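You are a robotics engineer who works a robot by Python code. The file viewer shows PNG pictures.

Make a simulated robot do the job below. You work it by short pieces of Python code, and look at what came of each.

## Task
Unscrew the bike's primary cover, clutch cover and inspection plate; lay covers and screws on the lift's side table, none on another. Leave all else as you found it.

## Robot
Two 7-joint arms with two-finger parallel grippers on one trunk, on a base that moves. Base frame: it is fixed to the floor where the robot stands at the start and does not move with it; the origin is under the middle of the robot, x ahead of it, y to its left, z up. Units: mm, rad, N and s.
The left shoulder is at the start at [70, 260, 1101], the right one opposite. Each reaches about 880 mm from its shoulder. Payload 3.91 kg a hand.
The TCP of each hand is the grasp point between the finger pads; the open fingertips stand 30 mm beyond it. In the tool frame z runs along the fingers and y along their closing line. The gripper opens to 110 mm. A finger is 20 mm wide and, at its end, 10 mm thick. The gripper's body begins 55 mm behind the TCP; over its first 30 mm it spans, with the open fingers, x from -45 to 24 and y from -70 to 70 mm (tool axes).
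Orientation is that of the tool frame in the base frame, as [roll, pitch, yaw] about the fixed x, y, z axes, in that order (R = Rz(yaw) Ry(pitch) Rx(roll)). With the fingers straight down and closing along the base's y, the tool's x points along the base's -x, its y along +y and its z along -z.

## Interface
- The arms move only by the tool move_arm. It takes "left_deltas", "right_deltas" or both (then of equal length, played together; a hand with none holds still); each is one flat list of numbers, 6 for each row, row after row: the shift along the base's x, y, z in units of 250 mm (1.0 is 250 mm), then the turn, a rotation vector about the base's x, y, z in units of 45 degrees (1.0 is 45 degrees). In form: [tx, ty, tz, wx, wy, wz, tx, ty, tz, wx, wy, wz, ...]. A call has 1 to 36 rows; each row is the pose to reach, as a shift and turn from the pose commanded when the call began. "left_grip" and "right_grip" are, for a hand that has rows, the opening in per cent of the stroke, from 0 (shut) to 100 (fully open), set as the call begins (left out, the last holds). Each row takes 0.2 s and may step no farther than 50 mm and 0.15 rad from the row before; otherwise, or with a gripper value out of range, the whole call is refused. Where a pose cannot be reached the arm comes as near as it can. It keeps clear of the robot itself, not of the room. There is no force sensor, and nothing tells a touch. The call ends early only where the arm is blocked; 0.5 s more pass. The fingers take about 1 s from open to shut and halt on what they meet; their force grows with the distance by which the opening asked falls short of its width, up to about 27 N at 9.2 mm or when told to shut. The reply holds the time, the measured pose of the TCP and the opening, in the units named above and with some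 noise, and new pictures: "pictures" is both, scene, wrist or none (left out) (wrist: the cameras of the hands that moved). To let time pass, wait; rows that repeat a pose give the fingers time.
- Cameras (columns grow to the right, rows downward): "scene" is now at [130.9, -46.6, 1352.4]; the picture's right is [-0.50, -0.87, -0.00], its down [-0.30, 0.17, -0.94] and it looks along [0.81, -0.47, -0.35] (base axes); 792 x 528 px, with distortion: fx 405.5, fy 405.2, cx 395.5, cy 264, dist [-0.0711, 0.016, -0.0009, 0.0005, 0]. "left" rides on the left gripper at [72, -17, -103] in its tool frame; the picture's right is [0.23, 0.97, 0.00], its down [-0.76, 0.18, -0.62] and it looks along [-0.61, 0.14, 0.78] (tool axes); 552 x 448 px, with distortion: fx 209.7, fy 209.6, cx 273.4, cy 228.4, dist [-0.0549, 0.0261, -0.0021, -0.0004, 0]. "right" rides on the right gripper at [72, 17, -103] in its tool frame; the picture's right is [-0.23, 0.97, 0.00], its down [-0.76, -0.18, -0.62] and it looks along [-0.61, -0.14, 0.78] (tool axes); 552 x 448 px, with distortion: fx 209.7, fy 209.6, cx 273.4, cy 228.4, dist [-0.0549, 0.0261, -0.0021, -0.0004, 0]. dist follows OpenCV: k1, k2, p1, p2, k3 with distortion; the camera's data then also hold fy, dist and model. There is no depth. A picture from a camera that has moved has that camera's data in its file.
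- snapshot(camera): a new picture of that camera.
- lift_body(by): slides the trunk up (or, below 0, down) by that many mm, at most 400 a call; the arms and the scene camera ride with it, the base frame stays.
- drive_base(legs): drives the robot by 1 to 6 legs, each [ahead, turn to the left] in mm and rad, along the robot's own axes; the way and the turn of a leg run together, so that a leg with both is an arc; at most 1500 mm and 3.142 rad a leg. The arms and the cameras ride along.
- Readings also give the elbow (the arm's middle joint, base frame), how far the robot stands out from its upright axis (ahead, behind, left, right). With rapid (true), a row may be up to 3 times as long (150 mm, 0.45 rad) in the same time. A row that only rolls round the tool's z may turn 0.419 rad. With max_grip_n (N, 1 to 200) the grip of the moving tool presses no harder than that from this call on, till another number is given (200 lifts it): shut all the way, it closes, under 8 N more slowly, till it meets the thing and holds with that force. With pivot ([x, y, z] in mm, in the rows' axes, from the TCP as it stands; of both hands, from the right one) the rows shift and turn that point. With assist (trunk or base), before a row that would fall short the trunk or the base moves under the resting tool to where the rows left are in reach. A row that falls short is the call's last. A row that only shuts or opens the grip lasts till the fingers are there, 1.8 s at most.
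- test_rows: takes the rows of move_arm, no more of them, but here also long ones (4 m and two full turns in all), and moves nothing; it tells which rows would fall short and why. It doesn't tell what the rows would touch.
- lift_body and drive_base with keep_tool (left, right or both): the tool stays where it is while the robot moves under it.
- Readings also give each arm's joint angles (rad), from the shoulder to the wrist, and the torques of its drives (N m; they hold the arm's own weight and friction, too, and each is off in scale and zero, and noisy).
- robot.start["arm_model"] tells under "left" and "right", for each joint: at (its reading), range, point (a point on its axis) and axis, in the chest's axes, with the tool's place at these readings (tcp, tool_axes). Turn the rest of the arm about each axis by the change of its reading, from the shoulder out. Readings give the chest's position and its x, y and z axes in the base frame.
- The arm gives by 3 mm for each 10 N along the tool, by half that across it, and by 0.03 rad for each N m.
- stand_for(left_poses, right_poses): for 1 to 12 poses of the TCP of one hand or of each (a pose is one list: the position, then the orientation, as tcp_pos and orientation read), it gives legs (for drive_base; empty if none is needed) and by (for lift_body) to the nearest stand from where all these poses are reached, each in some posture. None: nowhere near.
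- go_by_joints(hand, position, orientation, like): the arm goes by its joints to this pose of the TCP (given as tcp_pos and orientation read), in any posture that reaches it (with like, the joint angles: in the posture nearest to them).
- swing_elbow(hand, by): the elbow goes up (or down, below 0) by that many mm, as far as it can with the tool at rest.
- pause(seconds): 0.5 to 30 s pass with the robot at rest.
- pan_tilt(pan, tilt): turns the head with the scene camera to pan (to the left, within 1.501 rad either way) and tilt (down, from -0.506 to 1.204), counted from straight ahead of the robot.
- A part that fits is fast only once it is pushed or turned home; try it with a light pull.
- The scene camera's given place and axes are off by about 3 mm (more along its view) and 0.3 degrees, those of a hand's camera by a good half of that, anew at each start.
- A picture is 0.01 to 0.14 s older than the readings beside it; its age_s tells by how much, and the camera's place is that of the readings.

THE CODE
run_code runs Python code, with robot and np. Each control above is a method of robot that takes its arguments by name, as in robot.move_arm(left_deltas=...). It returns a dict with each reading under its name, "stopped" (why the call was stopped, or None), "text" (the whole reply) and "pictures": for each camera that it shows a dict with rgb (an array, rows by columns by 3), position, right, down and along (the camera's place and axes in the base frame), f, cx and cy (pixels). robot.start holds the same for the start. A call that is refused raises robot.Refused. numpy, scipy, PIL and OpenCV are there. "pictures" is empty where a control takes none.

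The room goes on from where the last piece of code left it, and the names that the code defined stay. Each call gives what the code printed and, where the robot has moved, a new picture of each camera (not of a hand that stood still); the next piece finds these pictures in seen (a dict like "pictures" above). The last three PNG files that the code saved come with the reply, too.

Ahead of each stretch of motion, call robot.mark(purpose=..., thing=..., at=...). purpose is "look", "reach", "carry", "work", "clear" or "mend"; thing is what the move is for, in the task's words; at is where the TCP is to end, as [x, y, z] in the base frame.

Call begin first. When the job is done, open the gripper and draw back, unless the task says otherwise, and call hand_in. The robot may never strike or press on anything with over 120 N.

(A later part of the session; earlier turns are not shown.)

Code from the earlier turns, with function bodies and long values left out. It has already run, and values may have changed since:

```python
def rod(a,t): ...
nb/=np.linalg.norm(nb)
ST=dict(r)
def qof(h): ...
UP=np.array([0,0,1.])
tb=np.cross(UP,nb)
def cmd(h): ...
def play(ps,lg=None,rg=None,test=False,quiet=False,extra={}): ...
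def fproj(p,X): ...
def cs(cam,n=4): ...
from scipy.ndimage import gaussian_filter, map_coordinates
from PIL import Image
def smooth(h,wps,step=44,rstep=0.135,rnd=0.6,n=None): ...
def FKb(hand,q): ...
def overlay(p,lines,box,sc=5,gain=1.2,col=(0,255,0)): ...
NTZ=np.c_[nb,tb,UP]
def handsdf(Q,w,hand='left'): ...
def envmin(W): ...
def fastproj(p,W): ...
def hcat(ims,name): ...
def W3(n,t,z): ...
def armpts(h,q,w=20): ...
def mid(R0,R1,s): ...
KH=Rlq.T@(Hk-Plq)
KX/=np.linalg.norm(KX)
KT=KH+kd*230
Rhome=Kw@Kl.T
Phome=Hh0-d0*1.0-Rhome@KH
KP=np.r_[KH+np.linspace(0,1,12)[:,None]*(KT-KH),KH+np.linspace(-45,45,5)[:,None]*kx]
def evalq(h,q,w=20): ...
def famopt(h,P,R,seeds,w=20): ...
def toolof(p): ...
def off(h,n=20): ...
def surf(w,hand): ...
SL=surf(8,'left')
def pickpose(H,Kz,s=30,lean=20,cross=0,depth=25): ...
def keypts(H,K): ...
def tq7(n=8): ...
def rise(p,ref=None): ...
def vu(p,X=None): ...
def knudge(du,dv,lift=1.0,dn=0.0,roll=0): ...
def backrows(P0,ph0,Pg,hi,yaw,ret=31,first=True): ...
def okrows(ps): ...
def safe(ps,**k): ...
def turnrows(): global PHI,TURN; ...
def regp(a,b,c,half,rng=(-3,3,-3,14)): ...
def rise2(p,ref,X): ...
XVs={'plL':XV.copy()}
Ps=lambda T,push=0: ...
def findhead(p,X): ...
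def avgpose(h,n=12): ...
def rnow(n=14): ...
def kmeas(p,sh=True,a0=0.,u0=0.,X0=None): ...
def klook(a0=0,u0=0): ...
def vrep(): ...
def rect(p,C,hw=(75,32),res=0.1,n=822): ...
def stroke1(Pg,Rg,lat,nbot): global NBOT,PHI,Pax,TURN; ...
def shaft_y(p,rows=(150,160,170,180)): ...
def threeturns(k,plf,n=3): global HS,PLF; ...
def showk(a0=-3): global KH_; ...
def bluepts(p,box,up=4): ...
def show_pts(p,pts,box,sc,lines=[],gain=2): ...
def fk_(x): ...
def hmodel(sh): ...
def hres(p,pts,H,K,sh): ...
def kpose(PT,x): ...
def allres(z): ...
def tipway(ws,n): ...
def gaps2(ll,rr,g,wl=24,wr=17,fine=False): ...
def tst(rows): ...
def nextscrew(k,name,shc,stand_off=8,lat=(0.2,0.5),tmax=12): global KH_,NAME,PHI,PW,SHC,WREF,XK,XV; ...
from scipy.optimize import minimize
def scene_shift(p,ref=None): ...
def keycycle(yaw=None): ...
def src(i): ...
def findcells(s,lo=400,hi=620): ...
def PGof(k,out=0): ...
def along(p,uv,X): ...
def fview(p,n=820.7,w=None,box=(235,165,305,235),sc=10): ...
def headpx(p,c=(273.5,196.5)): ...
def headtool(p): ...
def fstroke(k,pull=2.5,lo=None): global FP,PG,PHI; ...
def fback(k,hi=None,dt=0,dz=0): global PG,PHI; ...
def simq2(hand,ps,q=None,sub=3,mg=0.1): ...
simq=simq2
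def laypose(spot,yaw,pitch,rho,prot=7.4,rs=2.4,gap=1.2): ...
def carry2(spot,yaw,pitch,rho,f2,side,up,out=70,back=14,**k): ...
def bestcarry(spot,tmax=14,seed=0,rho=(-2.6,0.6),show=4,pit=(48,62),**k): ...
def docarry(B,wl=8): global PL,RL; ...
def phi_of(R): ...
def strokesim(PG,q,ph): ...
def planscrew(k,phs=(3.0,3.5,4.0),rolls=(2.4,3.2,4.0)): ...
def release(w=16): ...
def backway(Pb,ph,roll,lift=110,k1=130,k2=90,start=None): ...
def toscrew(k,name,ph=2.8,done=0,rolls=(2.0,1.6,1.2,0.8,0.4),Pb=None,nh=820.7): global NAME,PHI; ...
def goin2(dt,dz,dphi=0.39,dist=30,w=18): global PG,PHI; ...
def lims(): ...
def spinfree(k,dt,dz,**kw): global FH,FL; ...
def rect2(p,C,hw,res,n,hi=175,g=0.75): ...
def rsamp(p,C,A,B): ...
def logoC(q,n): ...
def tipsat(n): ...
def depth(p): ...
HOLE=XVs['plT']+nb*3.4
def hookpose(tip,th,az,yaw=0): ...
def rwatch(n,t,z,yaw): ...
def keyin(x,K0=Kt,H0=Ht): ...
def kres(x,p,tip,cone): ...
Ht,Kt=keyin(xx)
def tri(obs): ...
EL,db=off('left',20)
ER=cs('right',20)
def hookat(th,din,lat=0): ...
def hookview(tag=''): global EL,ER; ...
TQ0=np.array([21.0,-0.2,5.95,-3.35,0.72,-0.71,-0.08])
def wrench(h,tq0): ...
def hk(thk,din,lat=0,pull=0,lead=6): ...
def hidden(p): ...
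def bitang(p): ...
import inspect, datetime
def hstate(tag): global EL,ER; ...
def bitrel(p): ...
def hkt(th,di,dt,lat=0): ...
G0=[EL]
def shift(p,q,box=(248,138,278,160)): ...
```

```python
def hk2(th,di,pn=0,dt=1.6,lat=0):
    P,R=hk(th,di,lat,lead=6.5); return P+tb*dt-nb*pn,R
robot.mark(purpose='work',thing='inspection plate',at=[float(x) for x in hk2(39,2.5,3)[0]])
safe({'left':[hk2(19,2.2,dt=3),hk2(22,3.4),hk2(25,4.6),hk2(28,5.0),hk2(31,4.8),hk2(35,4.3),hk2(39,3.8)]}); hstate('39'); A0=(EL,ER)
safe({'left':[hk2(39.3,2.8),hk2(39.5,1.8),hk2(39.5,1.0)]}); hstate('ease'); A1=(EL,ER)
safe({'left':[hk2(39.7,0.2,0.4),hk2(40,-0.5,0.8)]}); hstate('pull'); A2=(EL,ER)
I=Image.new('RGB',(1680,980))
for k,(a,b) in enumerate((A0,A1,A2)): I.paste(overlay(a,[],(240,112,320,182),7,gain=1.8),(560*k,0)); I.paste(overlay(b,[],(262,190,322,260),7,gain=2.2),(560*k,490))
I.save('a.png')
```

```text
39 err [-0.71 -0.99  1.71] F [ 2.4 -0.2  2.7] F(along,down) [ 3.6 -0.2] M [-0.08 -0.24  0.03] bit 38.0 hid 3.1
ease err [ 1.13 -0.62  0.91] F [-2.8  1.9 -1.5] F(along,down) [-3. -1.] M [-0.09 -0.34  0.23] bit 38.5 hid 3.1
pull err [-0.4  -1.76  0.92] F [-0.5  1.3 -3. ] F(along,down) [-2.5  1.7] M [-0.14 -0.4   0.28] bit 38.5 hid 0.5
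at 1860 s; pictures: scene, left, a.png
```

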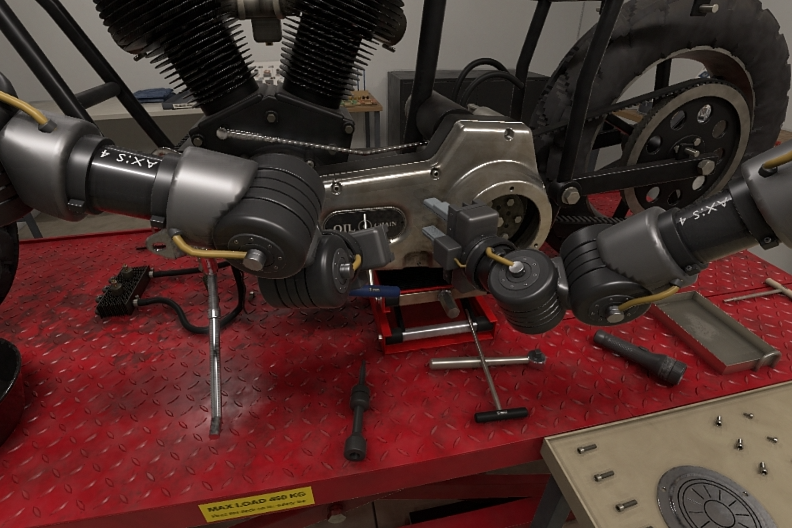

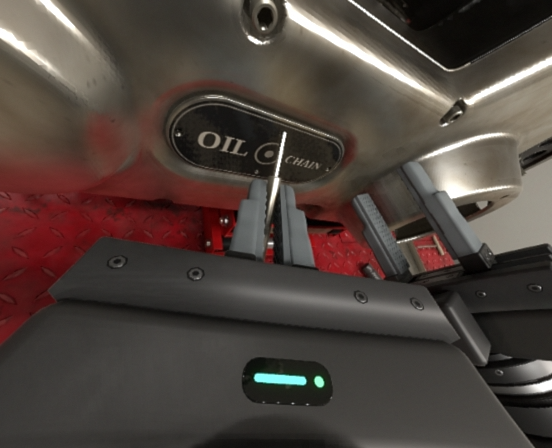

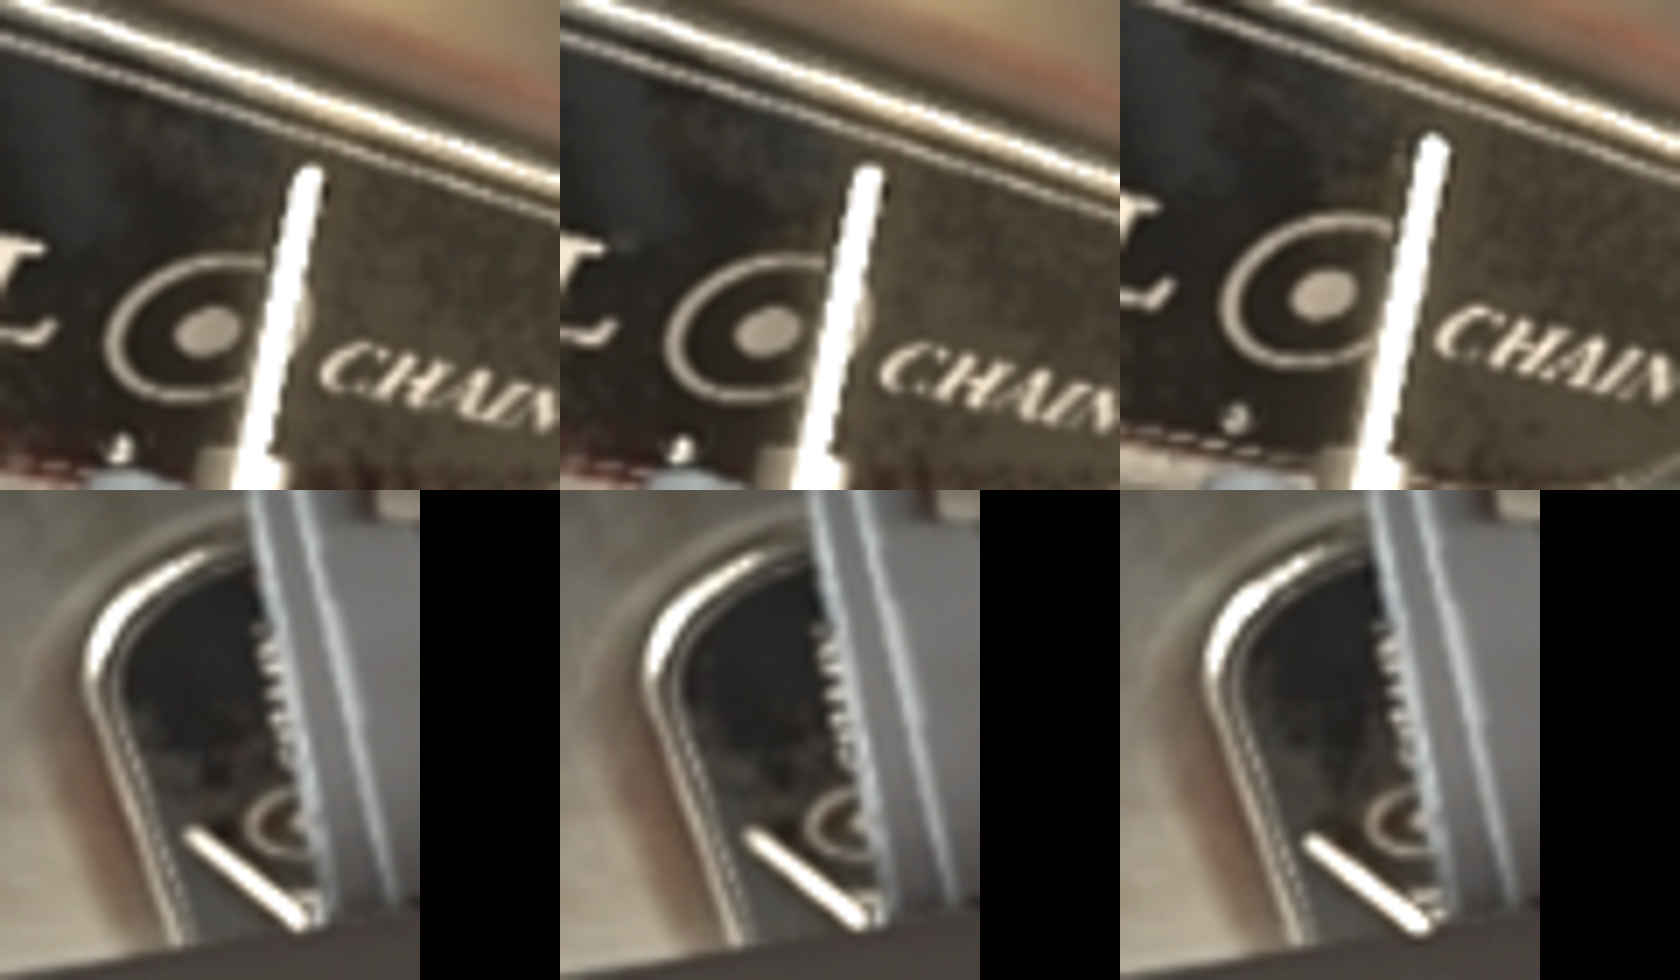

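```python
import re
for i in range(0,695):
    try: s=src(i)
    except Exception: continue
    m=re.findall(r"mark\(purpose=['\"](\w+)['\"],\s*thing=['\"]([^=]*?)['\"],\s*at",s)
    m=[x for x in m if re.search('5 mm|black',x[1])]
    if m: print(i,m[:2])
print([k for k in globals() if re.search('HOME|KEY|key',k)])
```

```text
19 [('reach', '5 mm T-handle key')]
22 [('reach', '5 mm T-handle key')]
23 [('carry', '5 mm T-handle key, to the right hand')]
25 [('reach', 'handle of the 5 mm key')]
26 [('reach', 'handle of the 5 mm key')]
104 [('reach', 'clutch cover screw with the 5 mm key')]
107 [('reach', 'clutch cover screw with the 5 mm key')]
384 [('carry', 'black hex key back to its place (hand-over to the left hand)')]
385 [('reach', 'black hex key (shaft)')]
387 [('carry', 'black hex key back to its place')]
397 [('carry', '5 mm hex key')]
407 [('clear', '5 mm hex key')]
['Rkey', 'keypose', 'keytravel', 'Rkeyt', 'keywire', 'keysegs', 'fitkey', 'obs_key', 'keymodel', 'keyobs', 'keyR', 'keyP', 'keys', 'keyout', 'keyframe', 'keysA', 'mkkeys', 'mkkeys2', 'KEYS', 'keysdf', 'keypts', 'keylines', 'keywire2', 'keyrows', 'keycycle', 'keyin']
at 1860 s; pictures: none, as the robot has not moved
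```

```python
robot.mark(purpose='work',thing='inspection plate: blue key in the top hole as a guide pin',at=[float(x) for x in hk2(16,6)[0]])
print(envmin(SL@hk2(16,6)[1].T+hk2(16,6)[0]).min())
safe({'left':[hk2(37,0.6,0.3),hk2(32,1.6),hk2(26,2.0),hk2(20,2.6,lat=0.6),hk2(16.5,3.6,lat=0.8),hk2(16,5,lat=0.8),hk2(16,6.2,lat=0.8)]}); hstate('pin')
Kw=Phome+KP@Rhome.T; print('H',(Kw[0]@NTZ).round(1),'tip',(Kw[11]@NTZ).round(1),'handle ends',(Kw[[12,16]]@NTZ).round(1)); print('in left tool',KH.round(1),KT.round(1),KX.round(2)); print('Rhome z',(Rhome[:,2]@NTZ).round(2),'x',(Rhome[:,0]@NTZ).round(2),(Phome@NTZ).round())
pS=cs('scene',6); c=fproj(pS,Kw).mean(0).astype(int)
hcat([overlay(pS,[Kw[:12],Kw[12:]],(c[0]-75,c[1]-80,c[0]+75,c[1]+60),7,gain=1.5),overlay(EL,[],(240,112,320,182),7,gain=1.8)],'a.png')
print(qof('left').round(2),qof('right').round(2),ST['chest position'] if 'chest position' in ST else list(ST))
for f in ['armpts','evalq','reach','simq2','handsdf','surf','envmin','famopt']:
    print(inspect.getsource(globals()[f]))
```

```text
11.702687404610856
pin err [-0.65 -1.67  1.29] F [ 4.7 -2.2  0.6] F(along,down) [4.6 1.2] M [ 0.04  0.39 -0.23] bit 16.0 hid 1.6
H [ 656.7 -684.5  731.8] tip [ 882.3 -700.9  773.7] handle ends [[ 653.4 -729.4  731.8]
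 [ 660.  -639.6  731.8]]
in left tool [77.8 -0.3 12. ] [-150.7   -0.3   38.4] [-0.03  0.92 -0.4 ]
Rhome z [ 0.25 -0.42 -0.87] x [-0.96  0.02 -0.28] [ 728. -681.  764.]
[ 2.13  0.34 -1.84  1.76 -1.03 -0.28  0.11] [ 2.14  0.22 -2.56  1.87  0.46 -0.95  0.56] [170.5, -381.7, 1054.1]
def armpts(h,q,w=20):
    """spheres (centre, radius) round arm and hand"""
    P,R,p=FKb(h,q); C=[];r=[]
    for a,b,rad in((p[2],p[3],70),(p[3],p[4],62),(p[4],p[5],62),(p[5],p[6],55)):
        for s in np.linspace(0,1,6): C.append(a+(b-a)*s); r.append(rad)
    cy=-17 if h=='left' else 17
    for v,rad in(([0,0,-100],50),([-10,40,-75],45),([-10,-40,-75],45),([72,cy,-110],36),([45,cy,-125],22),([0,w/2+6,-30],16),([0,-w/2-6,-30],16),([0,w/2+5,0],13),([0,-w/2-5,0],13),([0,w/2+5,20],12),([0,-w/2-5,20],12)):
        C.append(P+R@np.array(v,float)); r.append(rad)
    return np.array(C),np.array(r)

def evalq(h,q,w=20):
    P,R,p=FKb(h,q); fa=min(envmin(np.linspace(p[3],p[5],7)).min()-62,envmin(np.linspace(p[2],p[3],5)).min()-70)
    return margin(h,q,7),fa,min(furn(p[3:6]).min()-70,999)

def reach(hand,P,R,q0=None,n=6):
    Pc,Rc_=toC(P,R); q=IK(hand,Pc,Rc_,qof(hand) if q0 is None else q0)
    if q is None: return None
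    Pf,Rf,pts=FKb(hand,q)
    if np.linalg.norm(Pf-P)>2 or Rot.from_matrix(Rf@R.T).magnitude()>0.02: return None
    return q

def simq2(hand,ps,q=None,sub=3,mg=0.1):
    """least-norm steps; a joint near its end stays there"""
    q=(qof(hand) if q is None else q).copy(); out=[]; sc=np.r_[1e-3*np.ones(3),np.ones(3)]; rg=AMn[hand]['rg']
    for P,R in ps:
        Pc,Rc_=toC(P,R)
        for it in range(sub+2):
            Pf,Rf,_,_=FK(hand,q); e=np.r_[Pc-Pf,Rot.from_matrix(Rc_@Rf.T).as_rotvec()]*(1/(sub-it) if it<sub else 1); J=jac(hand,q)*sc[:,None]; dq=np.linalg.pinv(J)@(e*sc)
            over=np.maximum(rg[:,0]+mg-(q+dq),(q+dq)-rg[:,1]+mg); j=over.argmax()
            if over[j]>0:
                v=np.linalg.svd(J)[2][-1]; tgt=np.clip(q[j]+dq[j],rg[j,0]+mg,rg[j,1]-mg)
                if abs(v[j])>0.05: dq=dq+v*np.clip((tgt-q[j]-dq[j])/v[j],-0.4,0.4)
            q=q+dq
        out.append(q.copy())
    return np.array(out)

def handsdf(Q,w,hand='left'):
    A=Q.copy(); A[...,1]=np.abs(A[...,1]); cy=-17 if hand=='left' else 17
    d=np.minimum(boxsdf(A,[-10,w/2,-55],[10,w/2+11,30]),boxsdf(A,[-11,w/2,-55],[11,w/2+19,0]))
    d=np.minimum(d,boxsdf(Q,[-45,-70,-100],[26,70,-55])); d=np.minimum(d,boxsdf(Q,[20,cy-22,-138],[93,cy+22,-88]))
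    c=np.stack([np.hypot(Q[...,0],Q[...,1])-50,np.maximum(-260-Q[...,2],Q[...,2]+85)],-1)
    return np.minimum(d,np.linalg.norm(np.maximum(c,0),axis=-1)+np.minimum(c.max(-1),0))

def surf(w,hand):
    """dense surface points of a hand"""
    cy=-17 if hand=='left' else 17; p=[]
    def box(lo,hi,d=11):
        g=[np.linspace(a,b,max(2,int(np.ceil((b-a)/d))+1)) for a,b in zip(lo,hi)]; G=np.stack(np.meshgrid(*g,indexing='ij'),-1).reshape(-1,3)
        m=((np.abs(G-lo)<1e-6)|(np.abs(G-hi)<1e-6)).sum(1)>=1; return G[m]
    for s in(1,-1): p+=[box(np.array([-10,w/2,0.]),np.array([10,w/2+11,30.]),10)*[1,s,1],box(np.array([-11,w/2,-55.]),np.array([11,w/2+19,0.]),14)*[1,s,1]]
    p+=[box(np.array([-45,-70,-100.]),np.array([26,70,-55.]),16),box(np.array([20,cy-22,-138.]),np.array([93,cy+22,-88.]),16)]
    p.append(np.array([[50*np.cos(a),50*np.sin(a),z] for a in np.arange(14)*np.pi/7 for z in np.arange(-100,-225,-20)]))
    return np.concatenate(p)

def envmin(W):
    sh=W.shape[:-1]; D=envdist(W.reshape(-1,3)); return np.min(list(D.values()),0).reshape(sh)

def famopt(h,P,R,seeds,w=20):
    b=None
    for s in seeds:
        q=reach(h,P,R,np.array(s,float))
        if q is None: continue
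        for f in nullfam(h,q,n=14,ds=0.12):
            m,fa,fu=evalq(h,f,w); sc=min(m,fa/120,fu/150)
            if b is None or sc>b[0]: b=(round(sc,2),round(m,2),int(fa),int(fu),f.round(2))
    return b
at 1862 s; pictures: scene, left, a.png
```

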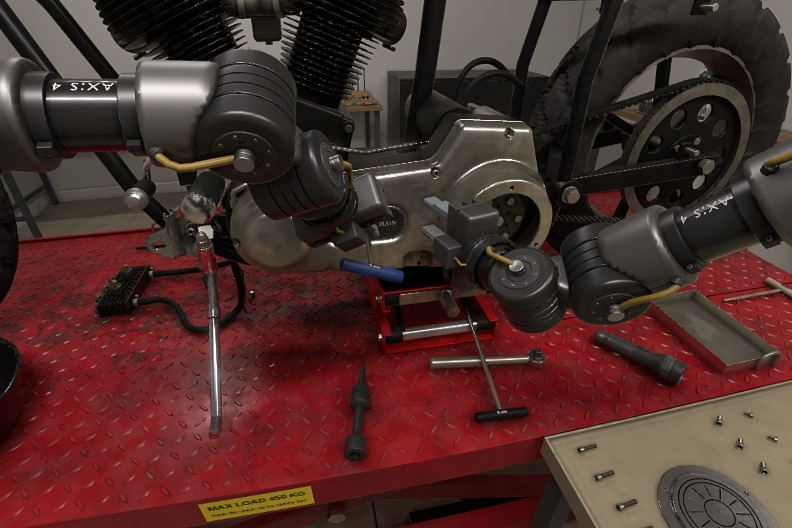

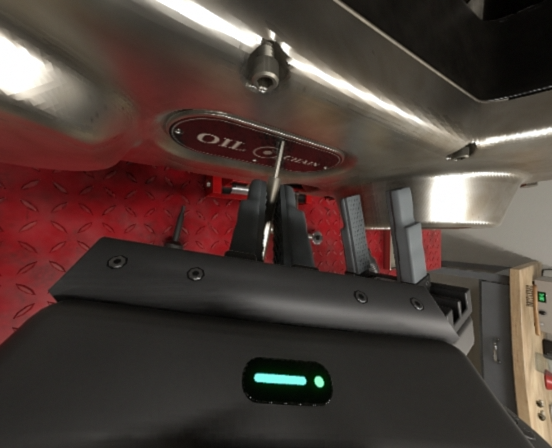

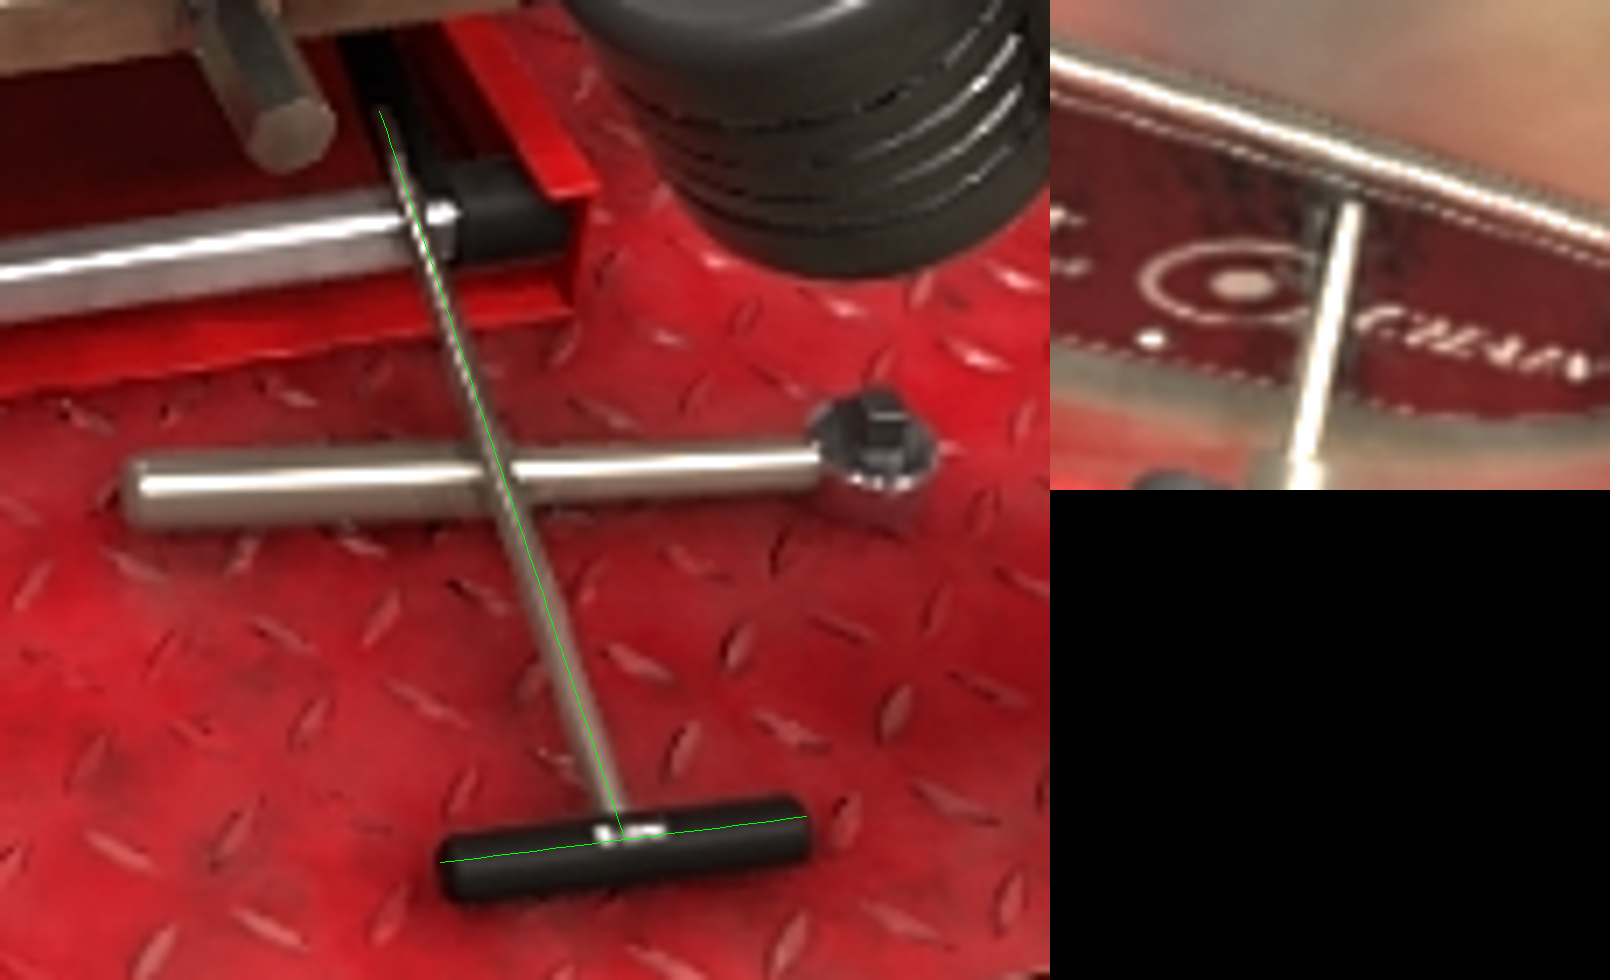

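```python
HB=Kw[0].copy(); KzB=(Kw[11]-Kw[0])/np.linalg.norm(Kw[11]-Kw[0]); KxB=Kw[16]-Kw[12]; KxB-=KzB*(KxB@KzB); KxB/=np.linalg.norm(KxB); KB=np.c_[KxB,np.cross(KzB,KxB),KzB]; LB=224.5
print(np.linalg.norm(Kw[11]-Kw[0]))
HR_=XVs['plR']+nb*3.4; print((HR_@NTZ).round(1),(HOLE@NTZ).round(1))
def bgrip(th,cross=0,s=68):
    P,R=pickpose(HB,KzB,s=s,lean=th-90,cross=cross,depth=20); return P,R,R.T@(HB-P),R.T@KB
def bpose(tip,a,az,Hb,Kb):
    """right tool pose with the black key along a, its tip at tip; the hand stands off the key to the right (az 90) or above (0)"""
    s=UP*np.cos(np.radians(az))-tb*np.sin(np.radians(az)); s=s-a*(s@a); s/=np.linalg.norm(s)
    at=Kb[:,2]; st=-np.array([0,0,1.]); st=st-at*(st@at); st/=np.linalg.norm(st)
    R=np.c_[a,s,np.cross(a,s)]@np.c_[at,st,np.cross(at,st)].T; return tip-R@(Hb+at*LB),R
def bpts(H,K): return np.r_[H+np.linspace(-40,40,7)[:,None]*K[:,0],H+np.linspace(12,LB-8,16)[:,None]*K[:,2]],np.r_[np.full(7,9.),np.full(16,4.)]
qL=qof('left'); PL_,RL_,_=FKb('left',qL); SLw=surf(8,'left')@RL_.T+PL_; CaL,raL=armpts('left',qL,8); kpL,krL=keypts(PL_+RL_@Ht,RL_@Kt)
def gapR(q,Hb=None,Kb=None,w=8):
    P,R,_=FKb('right',q); Cb_,rb=armpts('right',q,w); D=np.linalg.norm(CaL[:,None]-Cb_[None],axis=2)-raL[:,None]-rb[None]; D[24:,24:]=999
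    o=[handsdf((SLw-P)@R,w,'right').min(),D.min(),(handsdf((kpL-P)@R,w,'right')-krL).min(),envmin(surf(w,'right')@R.T+P).min()]
    if Hb is not None:
        kp,kr=bpts(P+R@Hb,R@Kb); o+=[(handsdf((kp-PL_)@RL_,8,'left')-kr).min(),(np.linalg.norm(kp[:,None]-kpL[None],axis=2)-kr[:,None]-krL[None]).min()]
    return np.array(o)
seeds=[qof('right'),[1.2,0.3,-1.5,1.6,0,0.3,0],[2,0.3,-2,1.8,1,0.3,0],[1.5,-0.3,-1.8,1.8,-1,0.3,0.3],[1.5,0.3,-1.6,1.8,1.5,0.3,-0.5]]
for th in(45,55):
    P,R,Hb,Kb=bgrip(th); print('th',th,'pick',famopt('right',P,R,seeds))
    for az in(0,40,70,100):
        for yaw,pit in((0,0),(22,0),(0,22)):
            a=rod(UP,np.radians(yaw))@(nb*np.cos(np.radians(pit))+UP*np.sin(np.radians(pit))); P2,R2=bpose(HR_+a*3,a,az,Hb,Kb); b=famopt('right',P2,R2,seeds)
            print('  az',az,'yaw',yaw,'pit',pit,b,None if b is None else gapR(b[4],Hb,Kb).round())
```

```text
230.00000000000003
[ 825.4 -551.1 1012.2] [ 825.4 -493.9 1030.7]
th 45 pick (np.float64(0.39), np.float64(0.64), 73, 57, array([ 1.13,  0.59, -1.44,  1.87, -0.56, -1.09, -1.23]))
  az 0 yaw 0 pit 0 (np.float64(0.5), np.float64(0.5), 215, 352, array([ 2.42,  0.1 , -2.04,  2.01, -0.95, -0.17,  0.09])) [33. 34. 39. 95. 41. 26.]
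  az 0 yaw 22 pit 0 (np.float64(0.52), np.float64(0.52), 171, 349, array([ 2.16,  0.5 , -1.81,  1.99, -0.91, -0.13, -0.64])) [ 64. 100.  66.  65.  47.  53.]
  az 0 yaw 0 pit 22 (np.float64(0.29), np.float64(0.29), 223, 241, array([ 2.26, -0.11, -2.2 ,  2.18, -1.14, -0.86,  0.54])) [60. 86. 26. 95. 37. 10.]
  az 40 yaw 0 pit 0 (np.float64(0.41), np.float64(0.41), 182, 318, array([ 1.8 ,  0.53, -1.39,  2.1 , -1.  , -0.38,  0.01])) [ 42.  63.  42. 100.  37.  23.]
  az 40 yaw 22 pit 0 (np.float64(0.66), np.float64(0.66), 130, 314, array([ 1.76,  0.71, -1.43,  1.86, -0.79,  0.16, -0.59])) [ 75. 128.  71.  51.  45.  50.]
  az 40 yaw 0 pit 22 (np.float64(0.32), np.float64(0.32), 72, 74, array([ 0.95,  0.46, -0.77,  2.19, -0.82, -0.83, -0.92])) [ 87. 111.  26.  97.  39.  12.]
  az 70 yaw 0 pit 0 (np.float64(0.39), np.float64(0.39), 120, 122, array([ 1.09,  0.48, -0.64,  2.12, -1.05, -0.44, -0.18])) [46. 90. 37. 94. 35. 18.]
  az 70 yaw 22 pit 0 (np.float64(0.74), np.float64(0.74), 106, 204, array([ 1.34,  0.73, -1.03,  1.77, -0.72,  0.33, -0.47])) [ 78. 136.  74.  37.  47.  53.]
  az 70 yaw 0 pit 22 (np.float64(0.45), np.float64(0.45), 153, 135, array([ 1.59,  0.63, -2.11,  2.06,  0.63, -0.36, -0.76])) [ 90. 129.  27.  86.  38.  11.]
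  az 100 yaw 0 pit 0 (np.float64(0.4), np.float64(0.4), 152, 176, array([ 1.73,  0.65, -2.16,  2.11,  0.68, -0.34, -0.07])) [41. 91. 36. 93. 41. 28.]
  az 100 yaw 22 pit 0 (np.float64(0.76), np.float64(0.76), 101, 121, array([ 1.04,  0.71, -0.91,  1.76, -0.38,  0.45, -0.17])) [ 79. 140.  69.  41.  46.  50.]
  az 100 yaw 0 pit 22 (np.float64(0.38), np.float64(0.62), 62, 56, array([ 0.91,  0.62, -1.29,  1.89,  0.34,  0.11, -0.72])) [ 91. 131.  32.  76.  41.  13.]
th 55 pick (np.float64(0.52), np.float64(0.57), 101, 78, array([ 1.61,  0.44, -2.  ,  1.82, -0.77, -0.77, -0.57]))
  az 0 yaw 0 pit 0 (np.float64(0.5), np.float64(0.5), 200, 372, array([ 2.41,  0.1 , -2.02,  1.88, -0.95,  0.08, -0.02])) [ 22.  22.  39. 100.  35.  22.]
  az 0 yaw 22 pit 0 (np.float64(0.59), np.float64(0.59), 157, 370, array([ 2.28,  0.39, -1.96,  1.86, -0.87,  0.12, -0.63])) [50. 87. 64. 64. 45. 51.]
  az 0 yaw 0 pit 22 (np.float64(0.39), np.float64(0.39), 209, 267, array([ 2.24,  0.02, -2.08,  2.12, -1.06, -0.63,  0.27])) [41. 71. 29. 96. 37. 10.]
  az 40 yaw 0 pit 0 (np.float64(0.53), np.float64(0.53), 161, 331, array([ 1.86,  0.55, -1.46,  1.98, -0.92, -0.11, -0.07])) [39. 64. 42. 80. 41. 25.]
  az 40 yaw 22 pit 0 (np.float64(0.79), np.float64(0.79), 107, 332, array([ 1.98,  0.64, -1.76,  1.72, -0.65,  0.44, -0.56])) [ 79. 127.  70.  27.  51.  54.]
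  az 40 yaw 0 pit 22 (np.float64(0.39), np.float64(0.39), 115, 117, array([ 1.09,  0.48, -0.78,  2.12, -1.05, -0.62, -0.71])) [ 77. 107.  28.  93.  41.  14.]
  az 70 yaw 0 pit 0 (np.float64(0.51), np.float64(0.51), 134, 153, array([ 1.18,  0.56, -0.75,  2.01, -0.95, -0.16, -0.22])) [44. 89. 39. 74. 37. 23.]
  az 70 yaw 22 pit 0 (np.float64(0.66), np.float64(0.87), 78, 259, array([ 1.64,  0.73, -1.51,  1.64, -0.44,  0.64, -0.38])) [ 75. 134.  72.  15.  44.  51.]
  az 70 yaw 0 pit 22 (np.float64(0.52), np.float64(0.52), 132, 151, array([ 1.5 ,  0.72, -1.83,  2.  ,  0.25, -0.13, -0.67])) [ 93. 132.  30.  74.  40.  13.]
  az 100 yaw 0 pit 0 (np.float64(0.51), np.float64(0.51), 128, 172, array([ 1.66,  0.69, -2.04,  2.  ,  0.56, -0.05, -0.02])) [41. 89. 35. 72. 37. 25.]
  az 100 yaw 22 pit 0 (np.float64(0.61), np.float64(0.7), 73, 99, array([ 1.  ,  0.56, -0.66,  1.56, -0.77,  0.66, -0.39])) [ 81. 140.  68.  18.  46.  51.]
  az 100 yaw 0 pit 22 (np.float64(0.47), np.float64(0.72), 93, 70, array([ 1.05,  0.64, -1.42,  1.79,  0.33,  0.31, -0.61])) [ 90. 130.  30.  53.  36.   9.]
at 1862 s; pictures: none, as the robot has not moved
```

```python
PB,RB,Hb,Kb=bgrip(52); PBh=PB+UP*38-nb*8
def evalrows(rows,q0=None,Hb=None,Kb=None,w=26,st=2):
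    Q=simq('right',rows,q0); E=np.array([evalq('right',q) for q in Q]); G=np.array([gapR(q,Hb,Kb,w) for q in Q[::st]]); Pf,Rf,_=FKb('right',Q[-1])
    return Q,E,G,np.linalg.norm(Pf-rows[-1][0])
P0,R0=cmd('right'); rng=np.random.default_rng(0); out=[]
for it in range(24):
    f=rng.uniform(0.1,0.7); w1=(P0-nb*rng.uniform(50,80)-tb*rng.uniform(10,40)-UP*rng.uniform(0,20),mid(R0,RB,0.08)); w2=(W3(rng.uniform(660,710),rng.uniform(-730,-660),rng.uniform(870,950)),mid(R0,RB,0.3+f*0.7))
    rows=smooth('right',[w1,w2,(PBh,RB)]); Q,E,G,er=evalrows(rows+[(PB,RB)],st=3)
    out.append((min(E[4:,0].min(),E[:,1].min()/120,E[:,2].min()/120,G[1:-2,3].min()/50),E[4:,0].min(),E[:,1].min(),E[:,2].min(),G.min(0),er,Q[-1],rows))
out.sort(key=lambda x:-x[0])
for o in out[:4]: print(np.round(o[:4],2),o[4].round(),round(o[5],1),o[6].round(2),len(o[7]),(FKb('right',o[6])[2][3]@NTZ).round())
rows=out[0][7]
if out[0][0]>0.25 and okrows({'right':rows}):
    robot.mark(purpose='reach',thing='5 mm key, to pick the inspection plate out with',at=[float(v) for v in PB])
    safe({'right':rows},rg=26); pR,dR_=off('right',10); pS=cs('scene',4); kl=[[HB,HB+KzB*LB],[HB-KxB*45,HB+KxB*45]]; c=fproj(pS,Kw).mean(0).astype(int)
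    hcat([overlay(pR,kl,(170,0,390,290),3,gain=1.3),overlay(pS,kl,(c[0]-75,c[1]-90,c[0]+75,c[1]+55),6,gain=1.3)],'a.png'); print(qof('right').round(2)); print(wrench('left',TQ0))
```

```text
[ 0.1   0.1  93.33 72.32] [50. 95. 60.  6.] 0.0 [ 1.85  0.25 -2.47  1.85 -0.46 -0.76 -0.34] 14 [ 471. -827. 1132.]
[ 0.1   0.1  93.33 72.32] [51. 95. 61.  5.] 0.0 [ 1.85  0.25 -2.47  1.85 -0.46 -0.76 -0.34] 14 [ 471. -827. 1132.]
[ 0.1   0.1  93.33 72.32] [45. 92. 56. 12.] 0.0 [ 1.85  0.25 -2.47  1.85 -0.46 -0.76 -0.34] 14 [ 471. -827. 1132.]
[ 0.1   0.1  93.33 72.32] [45. 92. 56. 12.] 0.0 [ 1.85  0.25 -2.47  1.85 -0.46 -0.76 -0.34] 14 [ 471. -827. 1132.]
at 1862 s; pictures: none, as the robot has not moved
```

```python
best=None
for o in out:
    rows=o[7]; Wd=surf(26,'right'); e=np.array([envmin(Wd@R.T+P).min() for P,R in rows]); sc=min(e[2:-2].min(),o[4][0],o[4][2])-len(rows)*0.5
    if best is None or sc>best[0]: best=(sc,rows,e)
rows=best[1]; print(best[0],best[2].round())
if best[0]>15 and okrows({'right':rows}):
    robot.mark(purpose='reach',thing='5 mm key, to pick the inspection plate out with',at=[float(v) for v in PB])
    safe({'right':rows},rg=26); pR,dR_=off('right',10); pS=cs('scene',4); kl=[[HB,HB+KzB*LB],[HB-KxB*45,HB+KxB*45]]; c=fproj(pS,Kw).mean(0).astype(int)
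    hcat([overlay(pR,kl,(170,0,390,290),3,gain=1.3),overlay(pS,kl,(c[0]-75,c[1]-90,c[0]+75,c[1]+55),6,gain=1.3)],'a.png'); print(qof('right').round(2)); print(wrench('left',TQ0))
```

```text
28.795336962715396 [14. 25. 36. 37. 38. 39. 40. 41. 43. 46. 47. 55. 63. 58. 23.]
right avg TCP [ 700.4 -688.6  796.1] - cmd [-0.1  -0.33  0.66]
[ 1.8   0.39 -2.18  1.92 -0.71 -0.78 -0.4 ]
(array([ 1. , -1. ,  1.1]), array([0.07, 0.07, 0.04]))
at 1865 s; pictures: scene, right, a.png
```

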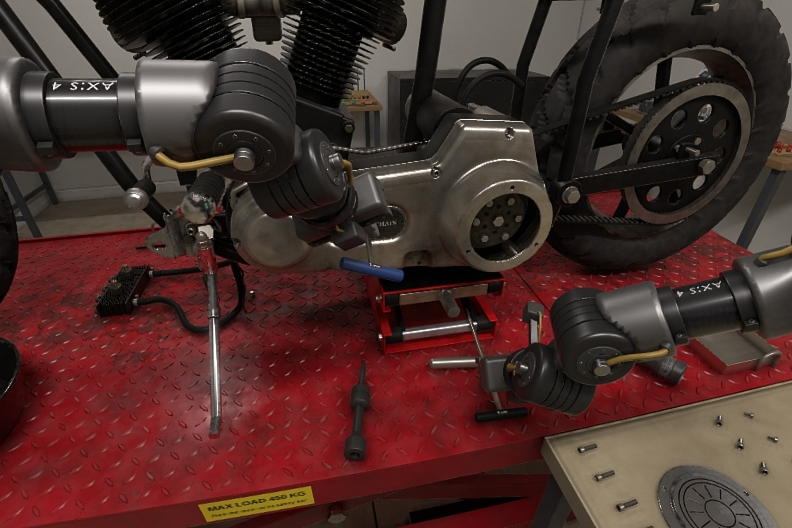

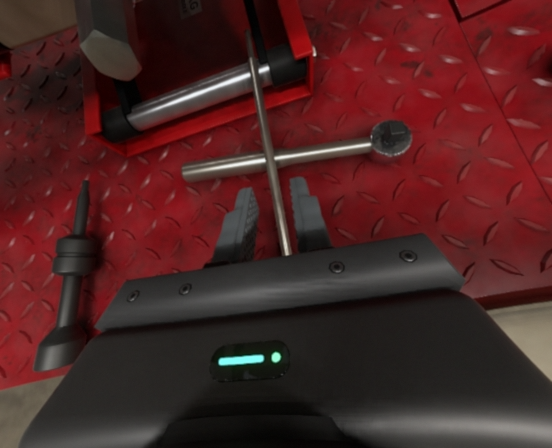

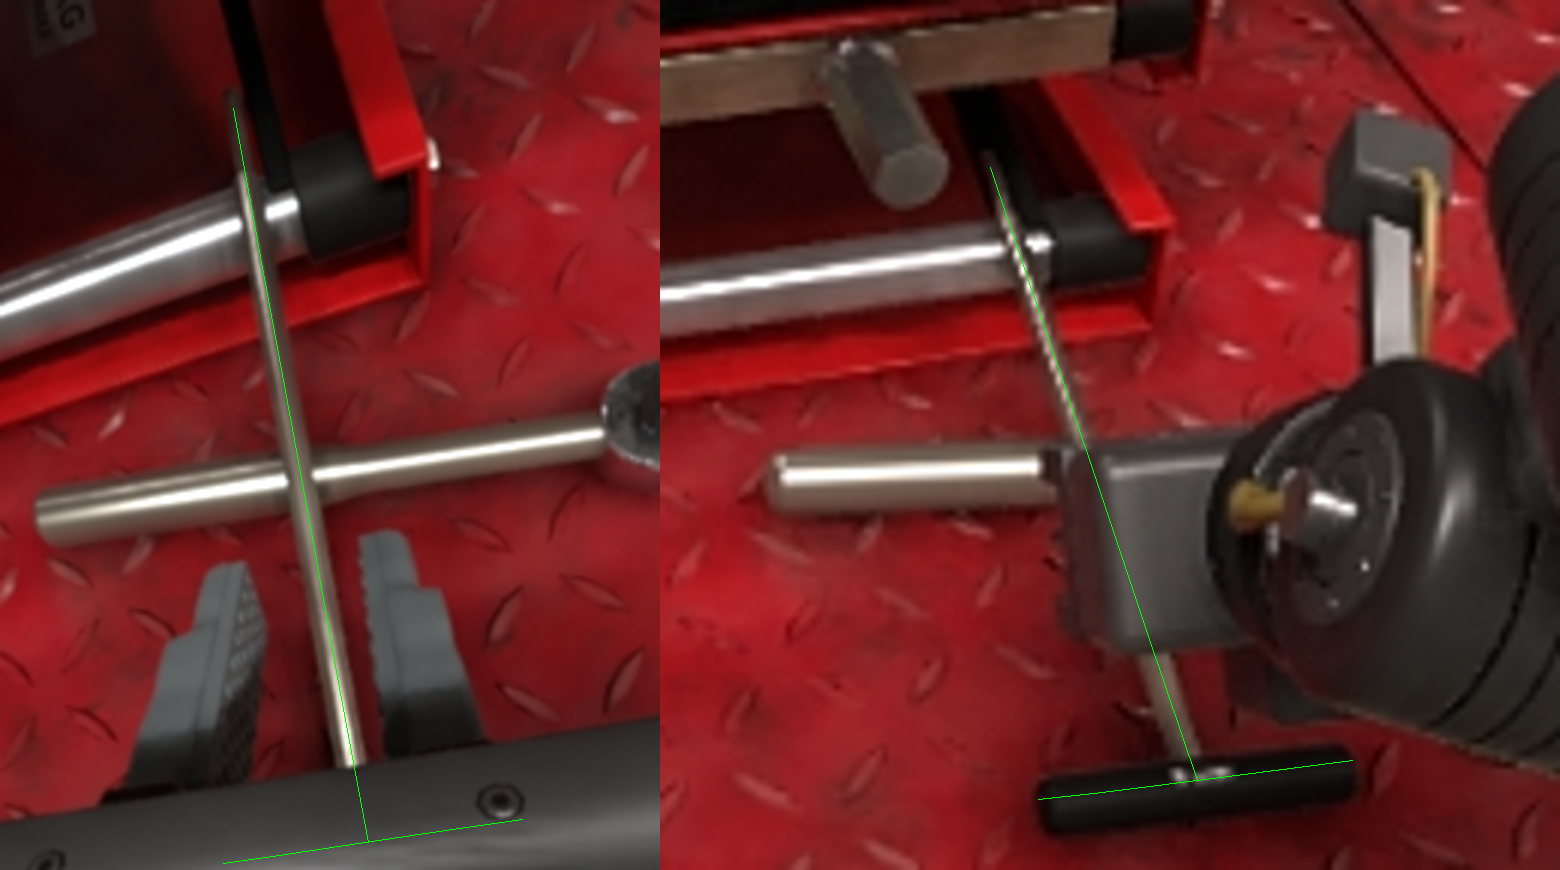

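```python
PB=PB+tb*0.8; P0,R0=cmd('right'); rows=[(P0+(PB-P0)*s,RB) for s in(0.35,0.75,0.95,1)]
if safe({'right':rows}):
    play({'right':[cmd('right')]},rg=0,extra={'max_grip_n':200},quiet=True); pB0,d_=off('right',12); print(ST['right_gripper_width'],ST['right_joint torques'])
    PICKB=dict(P=cmd('right')[0].copy(),R=cmd('right')[1].copy(),q=qof('right').copy())
    Pt,Rt=toolof(pB0); overlay(pB0,[[Pt+Rt@Hb,Pt+Rt@(Hb+Kb[:,2]*231)]],(200,0,340,270),4,gain=1.6).save('a.png')
LB=231.; AZB=25
def baxis(yaw,pit=0): return rod(UP,np.radians(yaw))@(nb*np.cos(np.radians(pit))+UP*np.sin(np.radians(pit)))
a=baxis(7); PH2,RH2=bpose(HR_-a*18,a,AZB,Hb,Kb); P0,R0=cmd('right'); out=[]; rng=np.random.default_rng(1)
for it in range(14):
    w=[(P0+UP*14-nb*6,R0),(P0+UP*rng.uniform(35,55)-nb*rng.uniform(95,115),R0),(W3(rng.uniform(560,600),rng.uniform(-680,-630),rng.uniform(920,980)),mid(R0,RH2,rng.uniform(0.5,0.9))),(PH2-a*35-tb*8,RH2),(PH2,RH2)]
    rows=smooth('right',w,rnd=0.45); Q,E,G,er=evalrows(rows,None,Hb,Kb,w=8); ke=np.array([(envmin(bpts(P+R@Hb,R@Kb)[0])-bpts(P+R@Hb,R@Kb)[1]).min() for P,R in rows])
    out.append((min(E[:,0].min(),E[:,1].min()/120,E[:,2].min()/120,G[:,[0,1,2,4,5]].min()/60,ke[4:-2].min()/50),E.min(0),G.min(0),ke,Q[-1],rows))
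out.sort(key=lambda x:-x[0])
for o in out[:3]: print(round(o[0],2),o[1].round(2),o[2].round(),o[3].round(),o[4].round(2))
print(tst(out[0][5]))
```

```text
right avg TCP [ 708.7 -688.6  758.2] - cmd [ 0.28 -1.14  0.7 ]
7.5 [23.76, 0.56, 7.09, 0.01, 0.98, -0.97, 0.0]
0.2 [  0.2  112.25  97.67] [63. 86. 69.  4. 42. 31.] [-33.   2.  33.  38.  28.  30.  13.  14.  28.  44.  15.] [ 2.17  0.52 -1.81  2.07 -0.8  -0.05 -0.13]
0.19 [  0.19 114.51 100.43] [ 95. 114.  99.   6.  57.  37.] [-31.   5.  38.  31.  31.  19.  13.  26.  45.  15.] [ 2.16  0.52 -1.8   2.07 -0.81 -0.05 -0.13]
0.18 [  0.18 114.31 100.18] [ 95. 114.  99.   6.  57.  36.] [-31.   5.  37.  27.  27.  29.  23.  32.  46.  15.] [ 2.16  0.52 -1.8   2.07 -0.81 -0.05 -0.13]
ok
at 1867 s; pictures: scene, right, a.png
```

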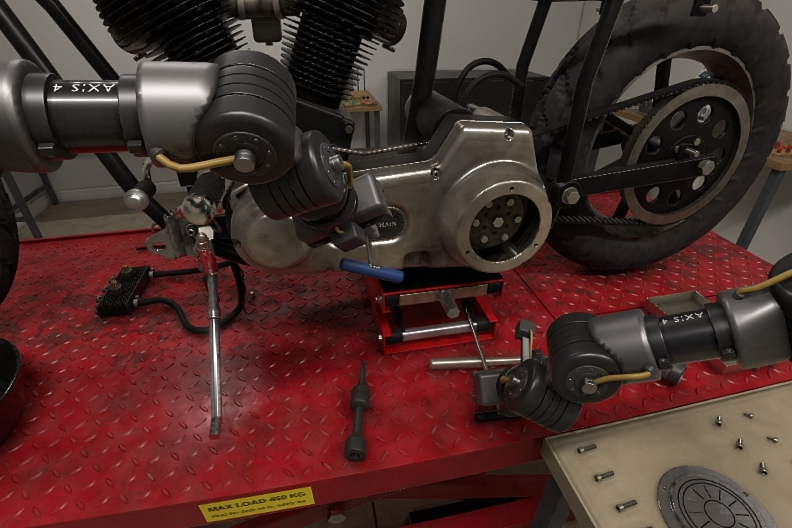

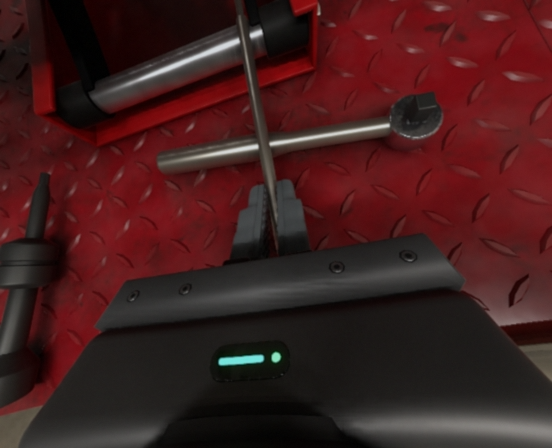

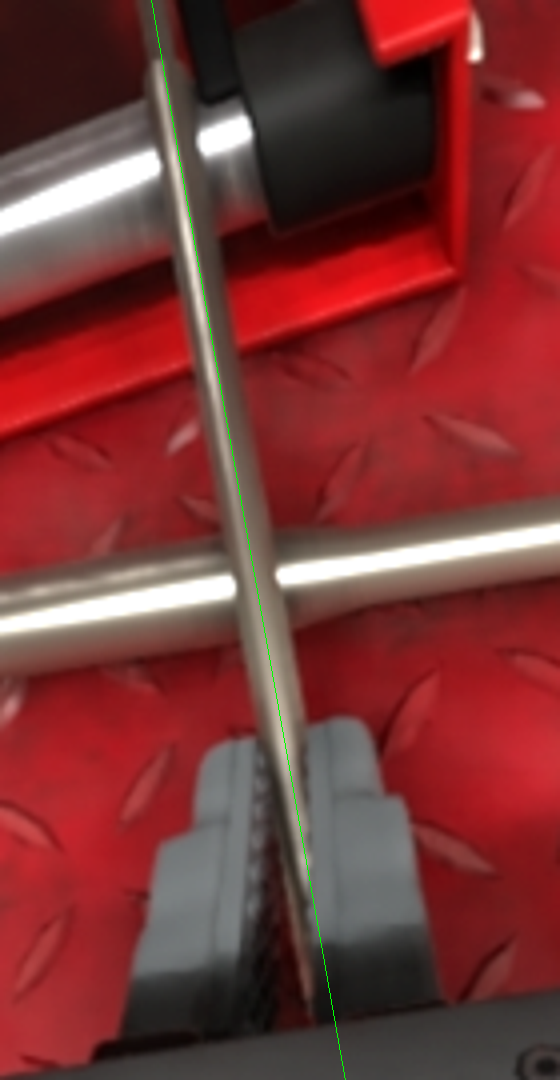

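```python
rows=[(P0+UP*7-nb*2,R0),(P0+UP*15-nb*16,R0)]+out[2][5]
robot.mark(purpose='carry',thing='5 mm key to the inspection plate\'s right hole',at=[float(v) for v in PH2])
if safe({'right':rows}):
    pR,d_=off('right',12); EL=cs('left',20); pS=cs('scene',10); Pt,Rt=toolof(pR); kl=[[Pt+Rt@Hb,Pt+Rt@(Hb+Kb[:,2]*LB)]]; u=fproj(EL,HR_[None])[0]; v=fproj(pS,HR_[None])[0]; print(u,v,ST['right_gripper_width'],wrench('left',TQ0))
    bl=(int(u[0])-25,int(u[1])-22); bs=(int(v[0])-25,int(v[1])-25)
    hcat([overlay(EL,kl,(bl[0],bl[1],bl[0]+60,bl[1]+70),12,gain=1.7),overlay(pS,kl,(bs[0],bs[1],bs[0]+60,bs[1]+70),12,gain=1.7)],'a.png'); print(bl,bs)
```

```text
right avg TCP [ 635.  -582.9 1025.3] - cmd [ 0.62 -1.63 -1.25]
[326.317 168.199] [400.95 221.89] 7.5 (array([ 0.3, -1.1,  0.2]), array([ 0.11, -0.14, -0.01]))
(301, 146) (375, 196)
at 1870 s; pictures: scene, right, a.png
```

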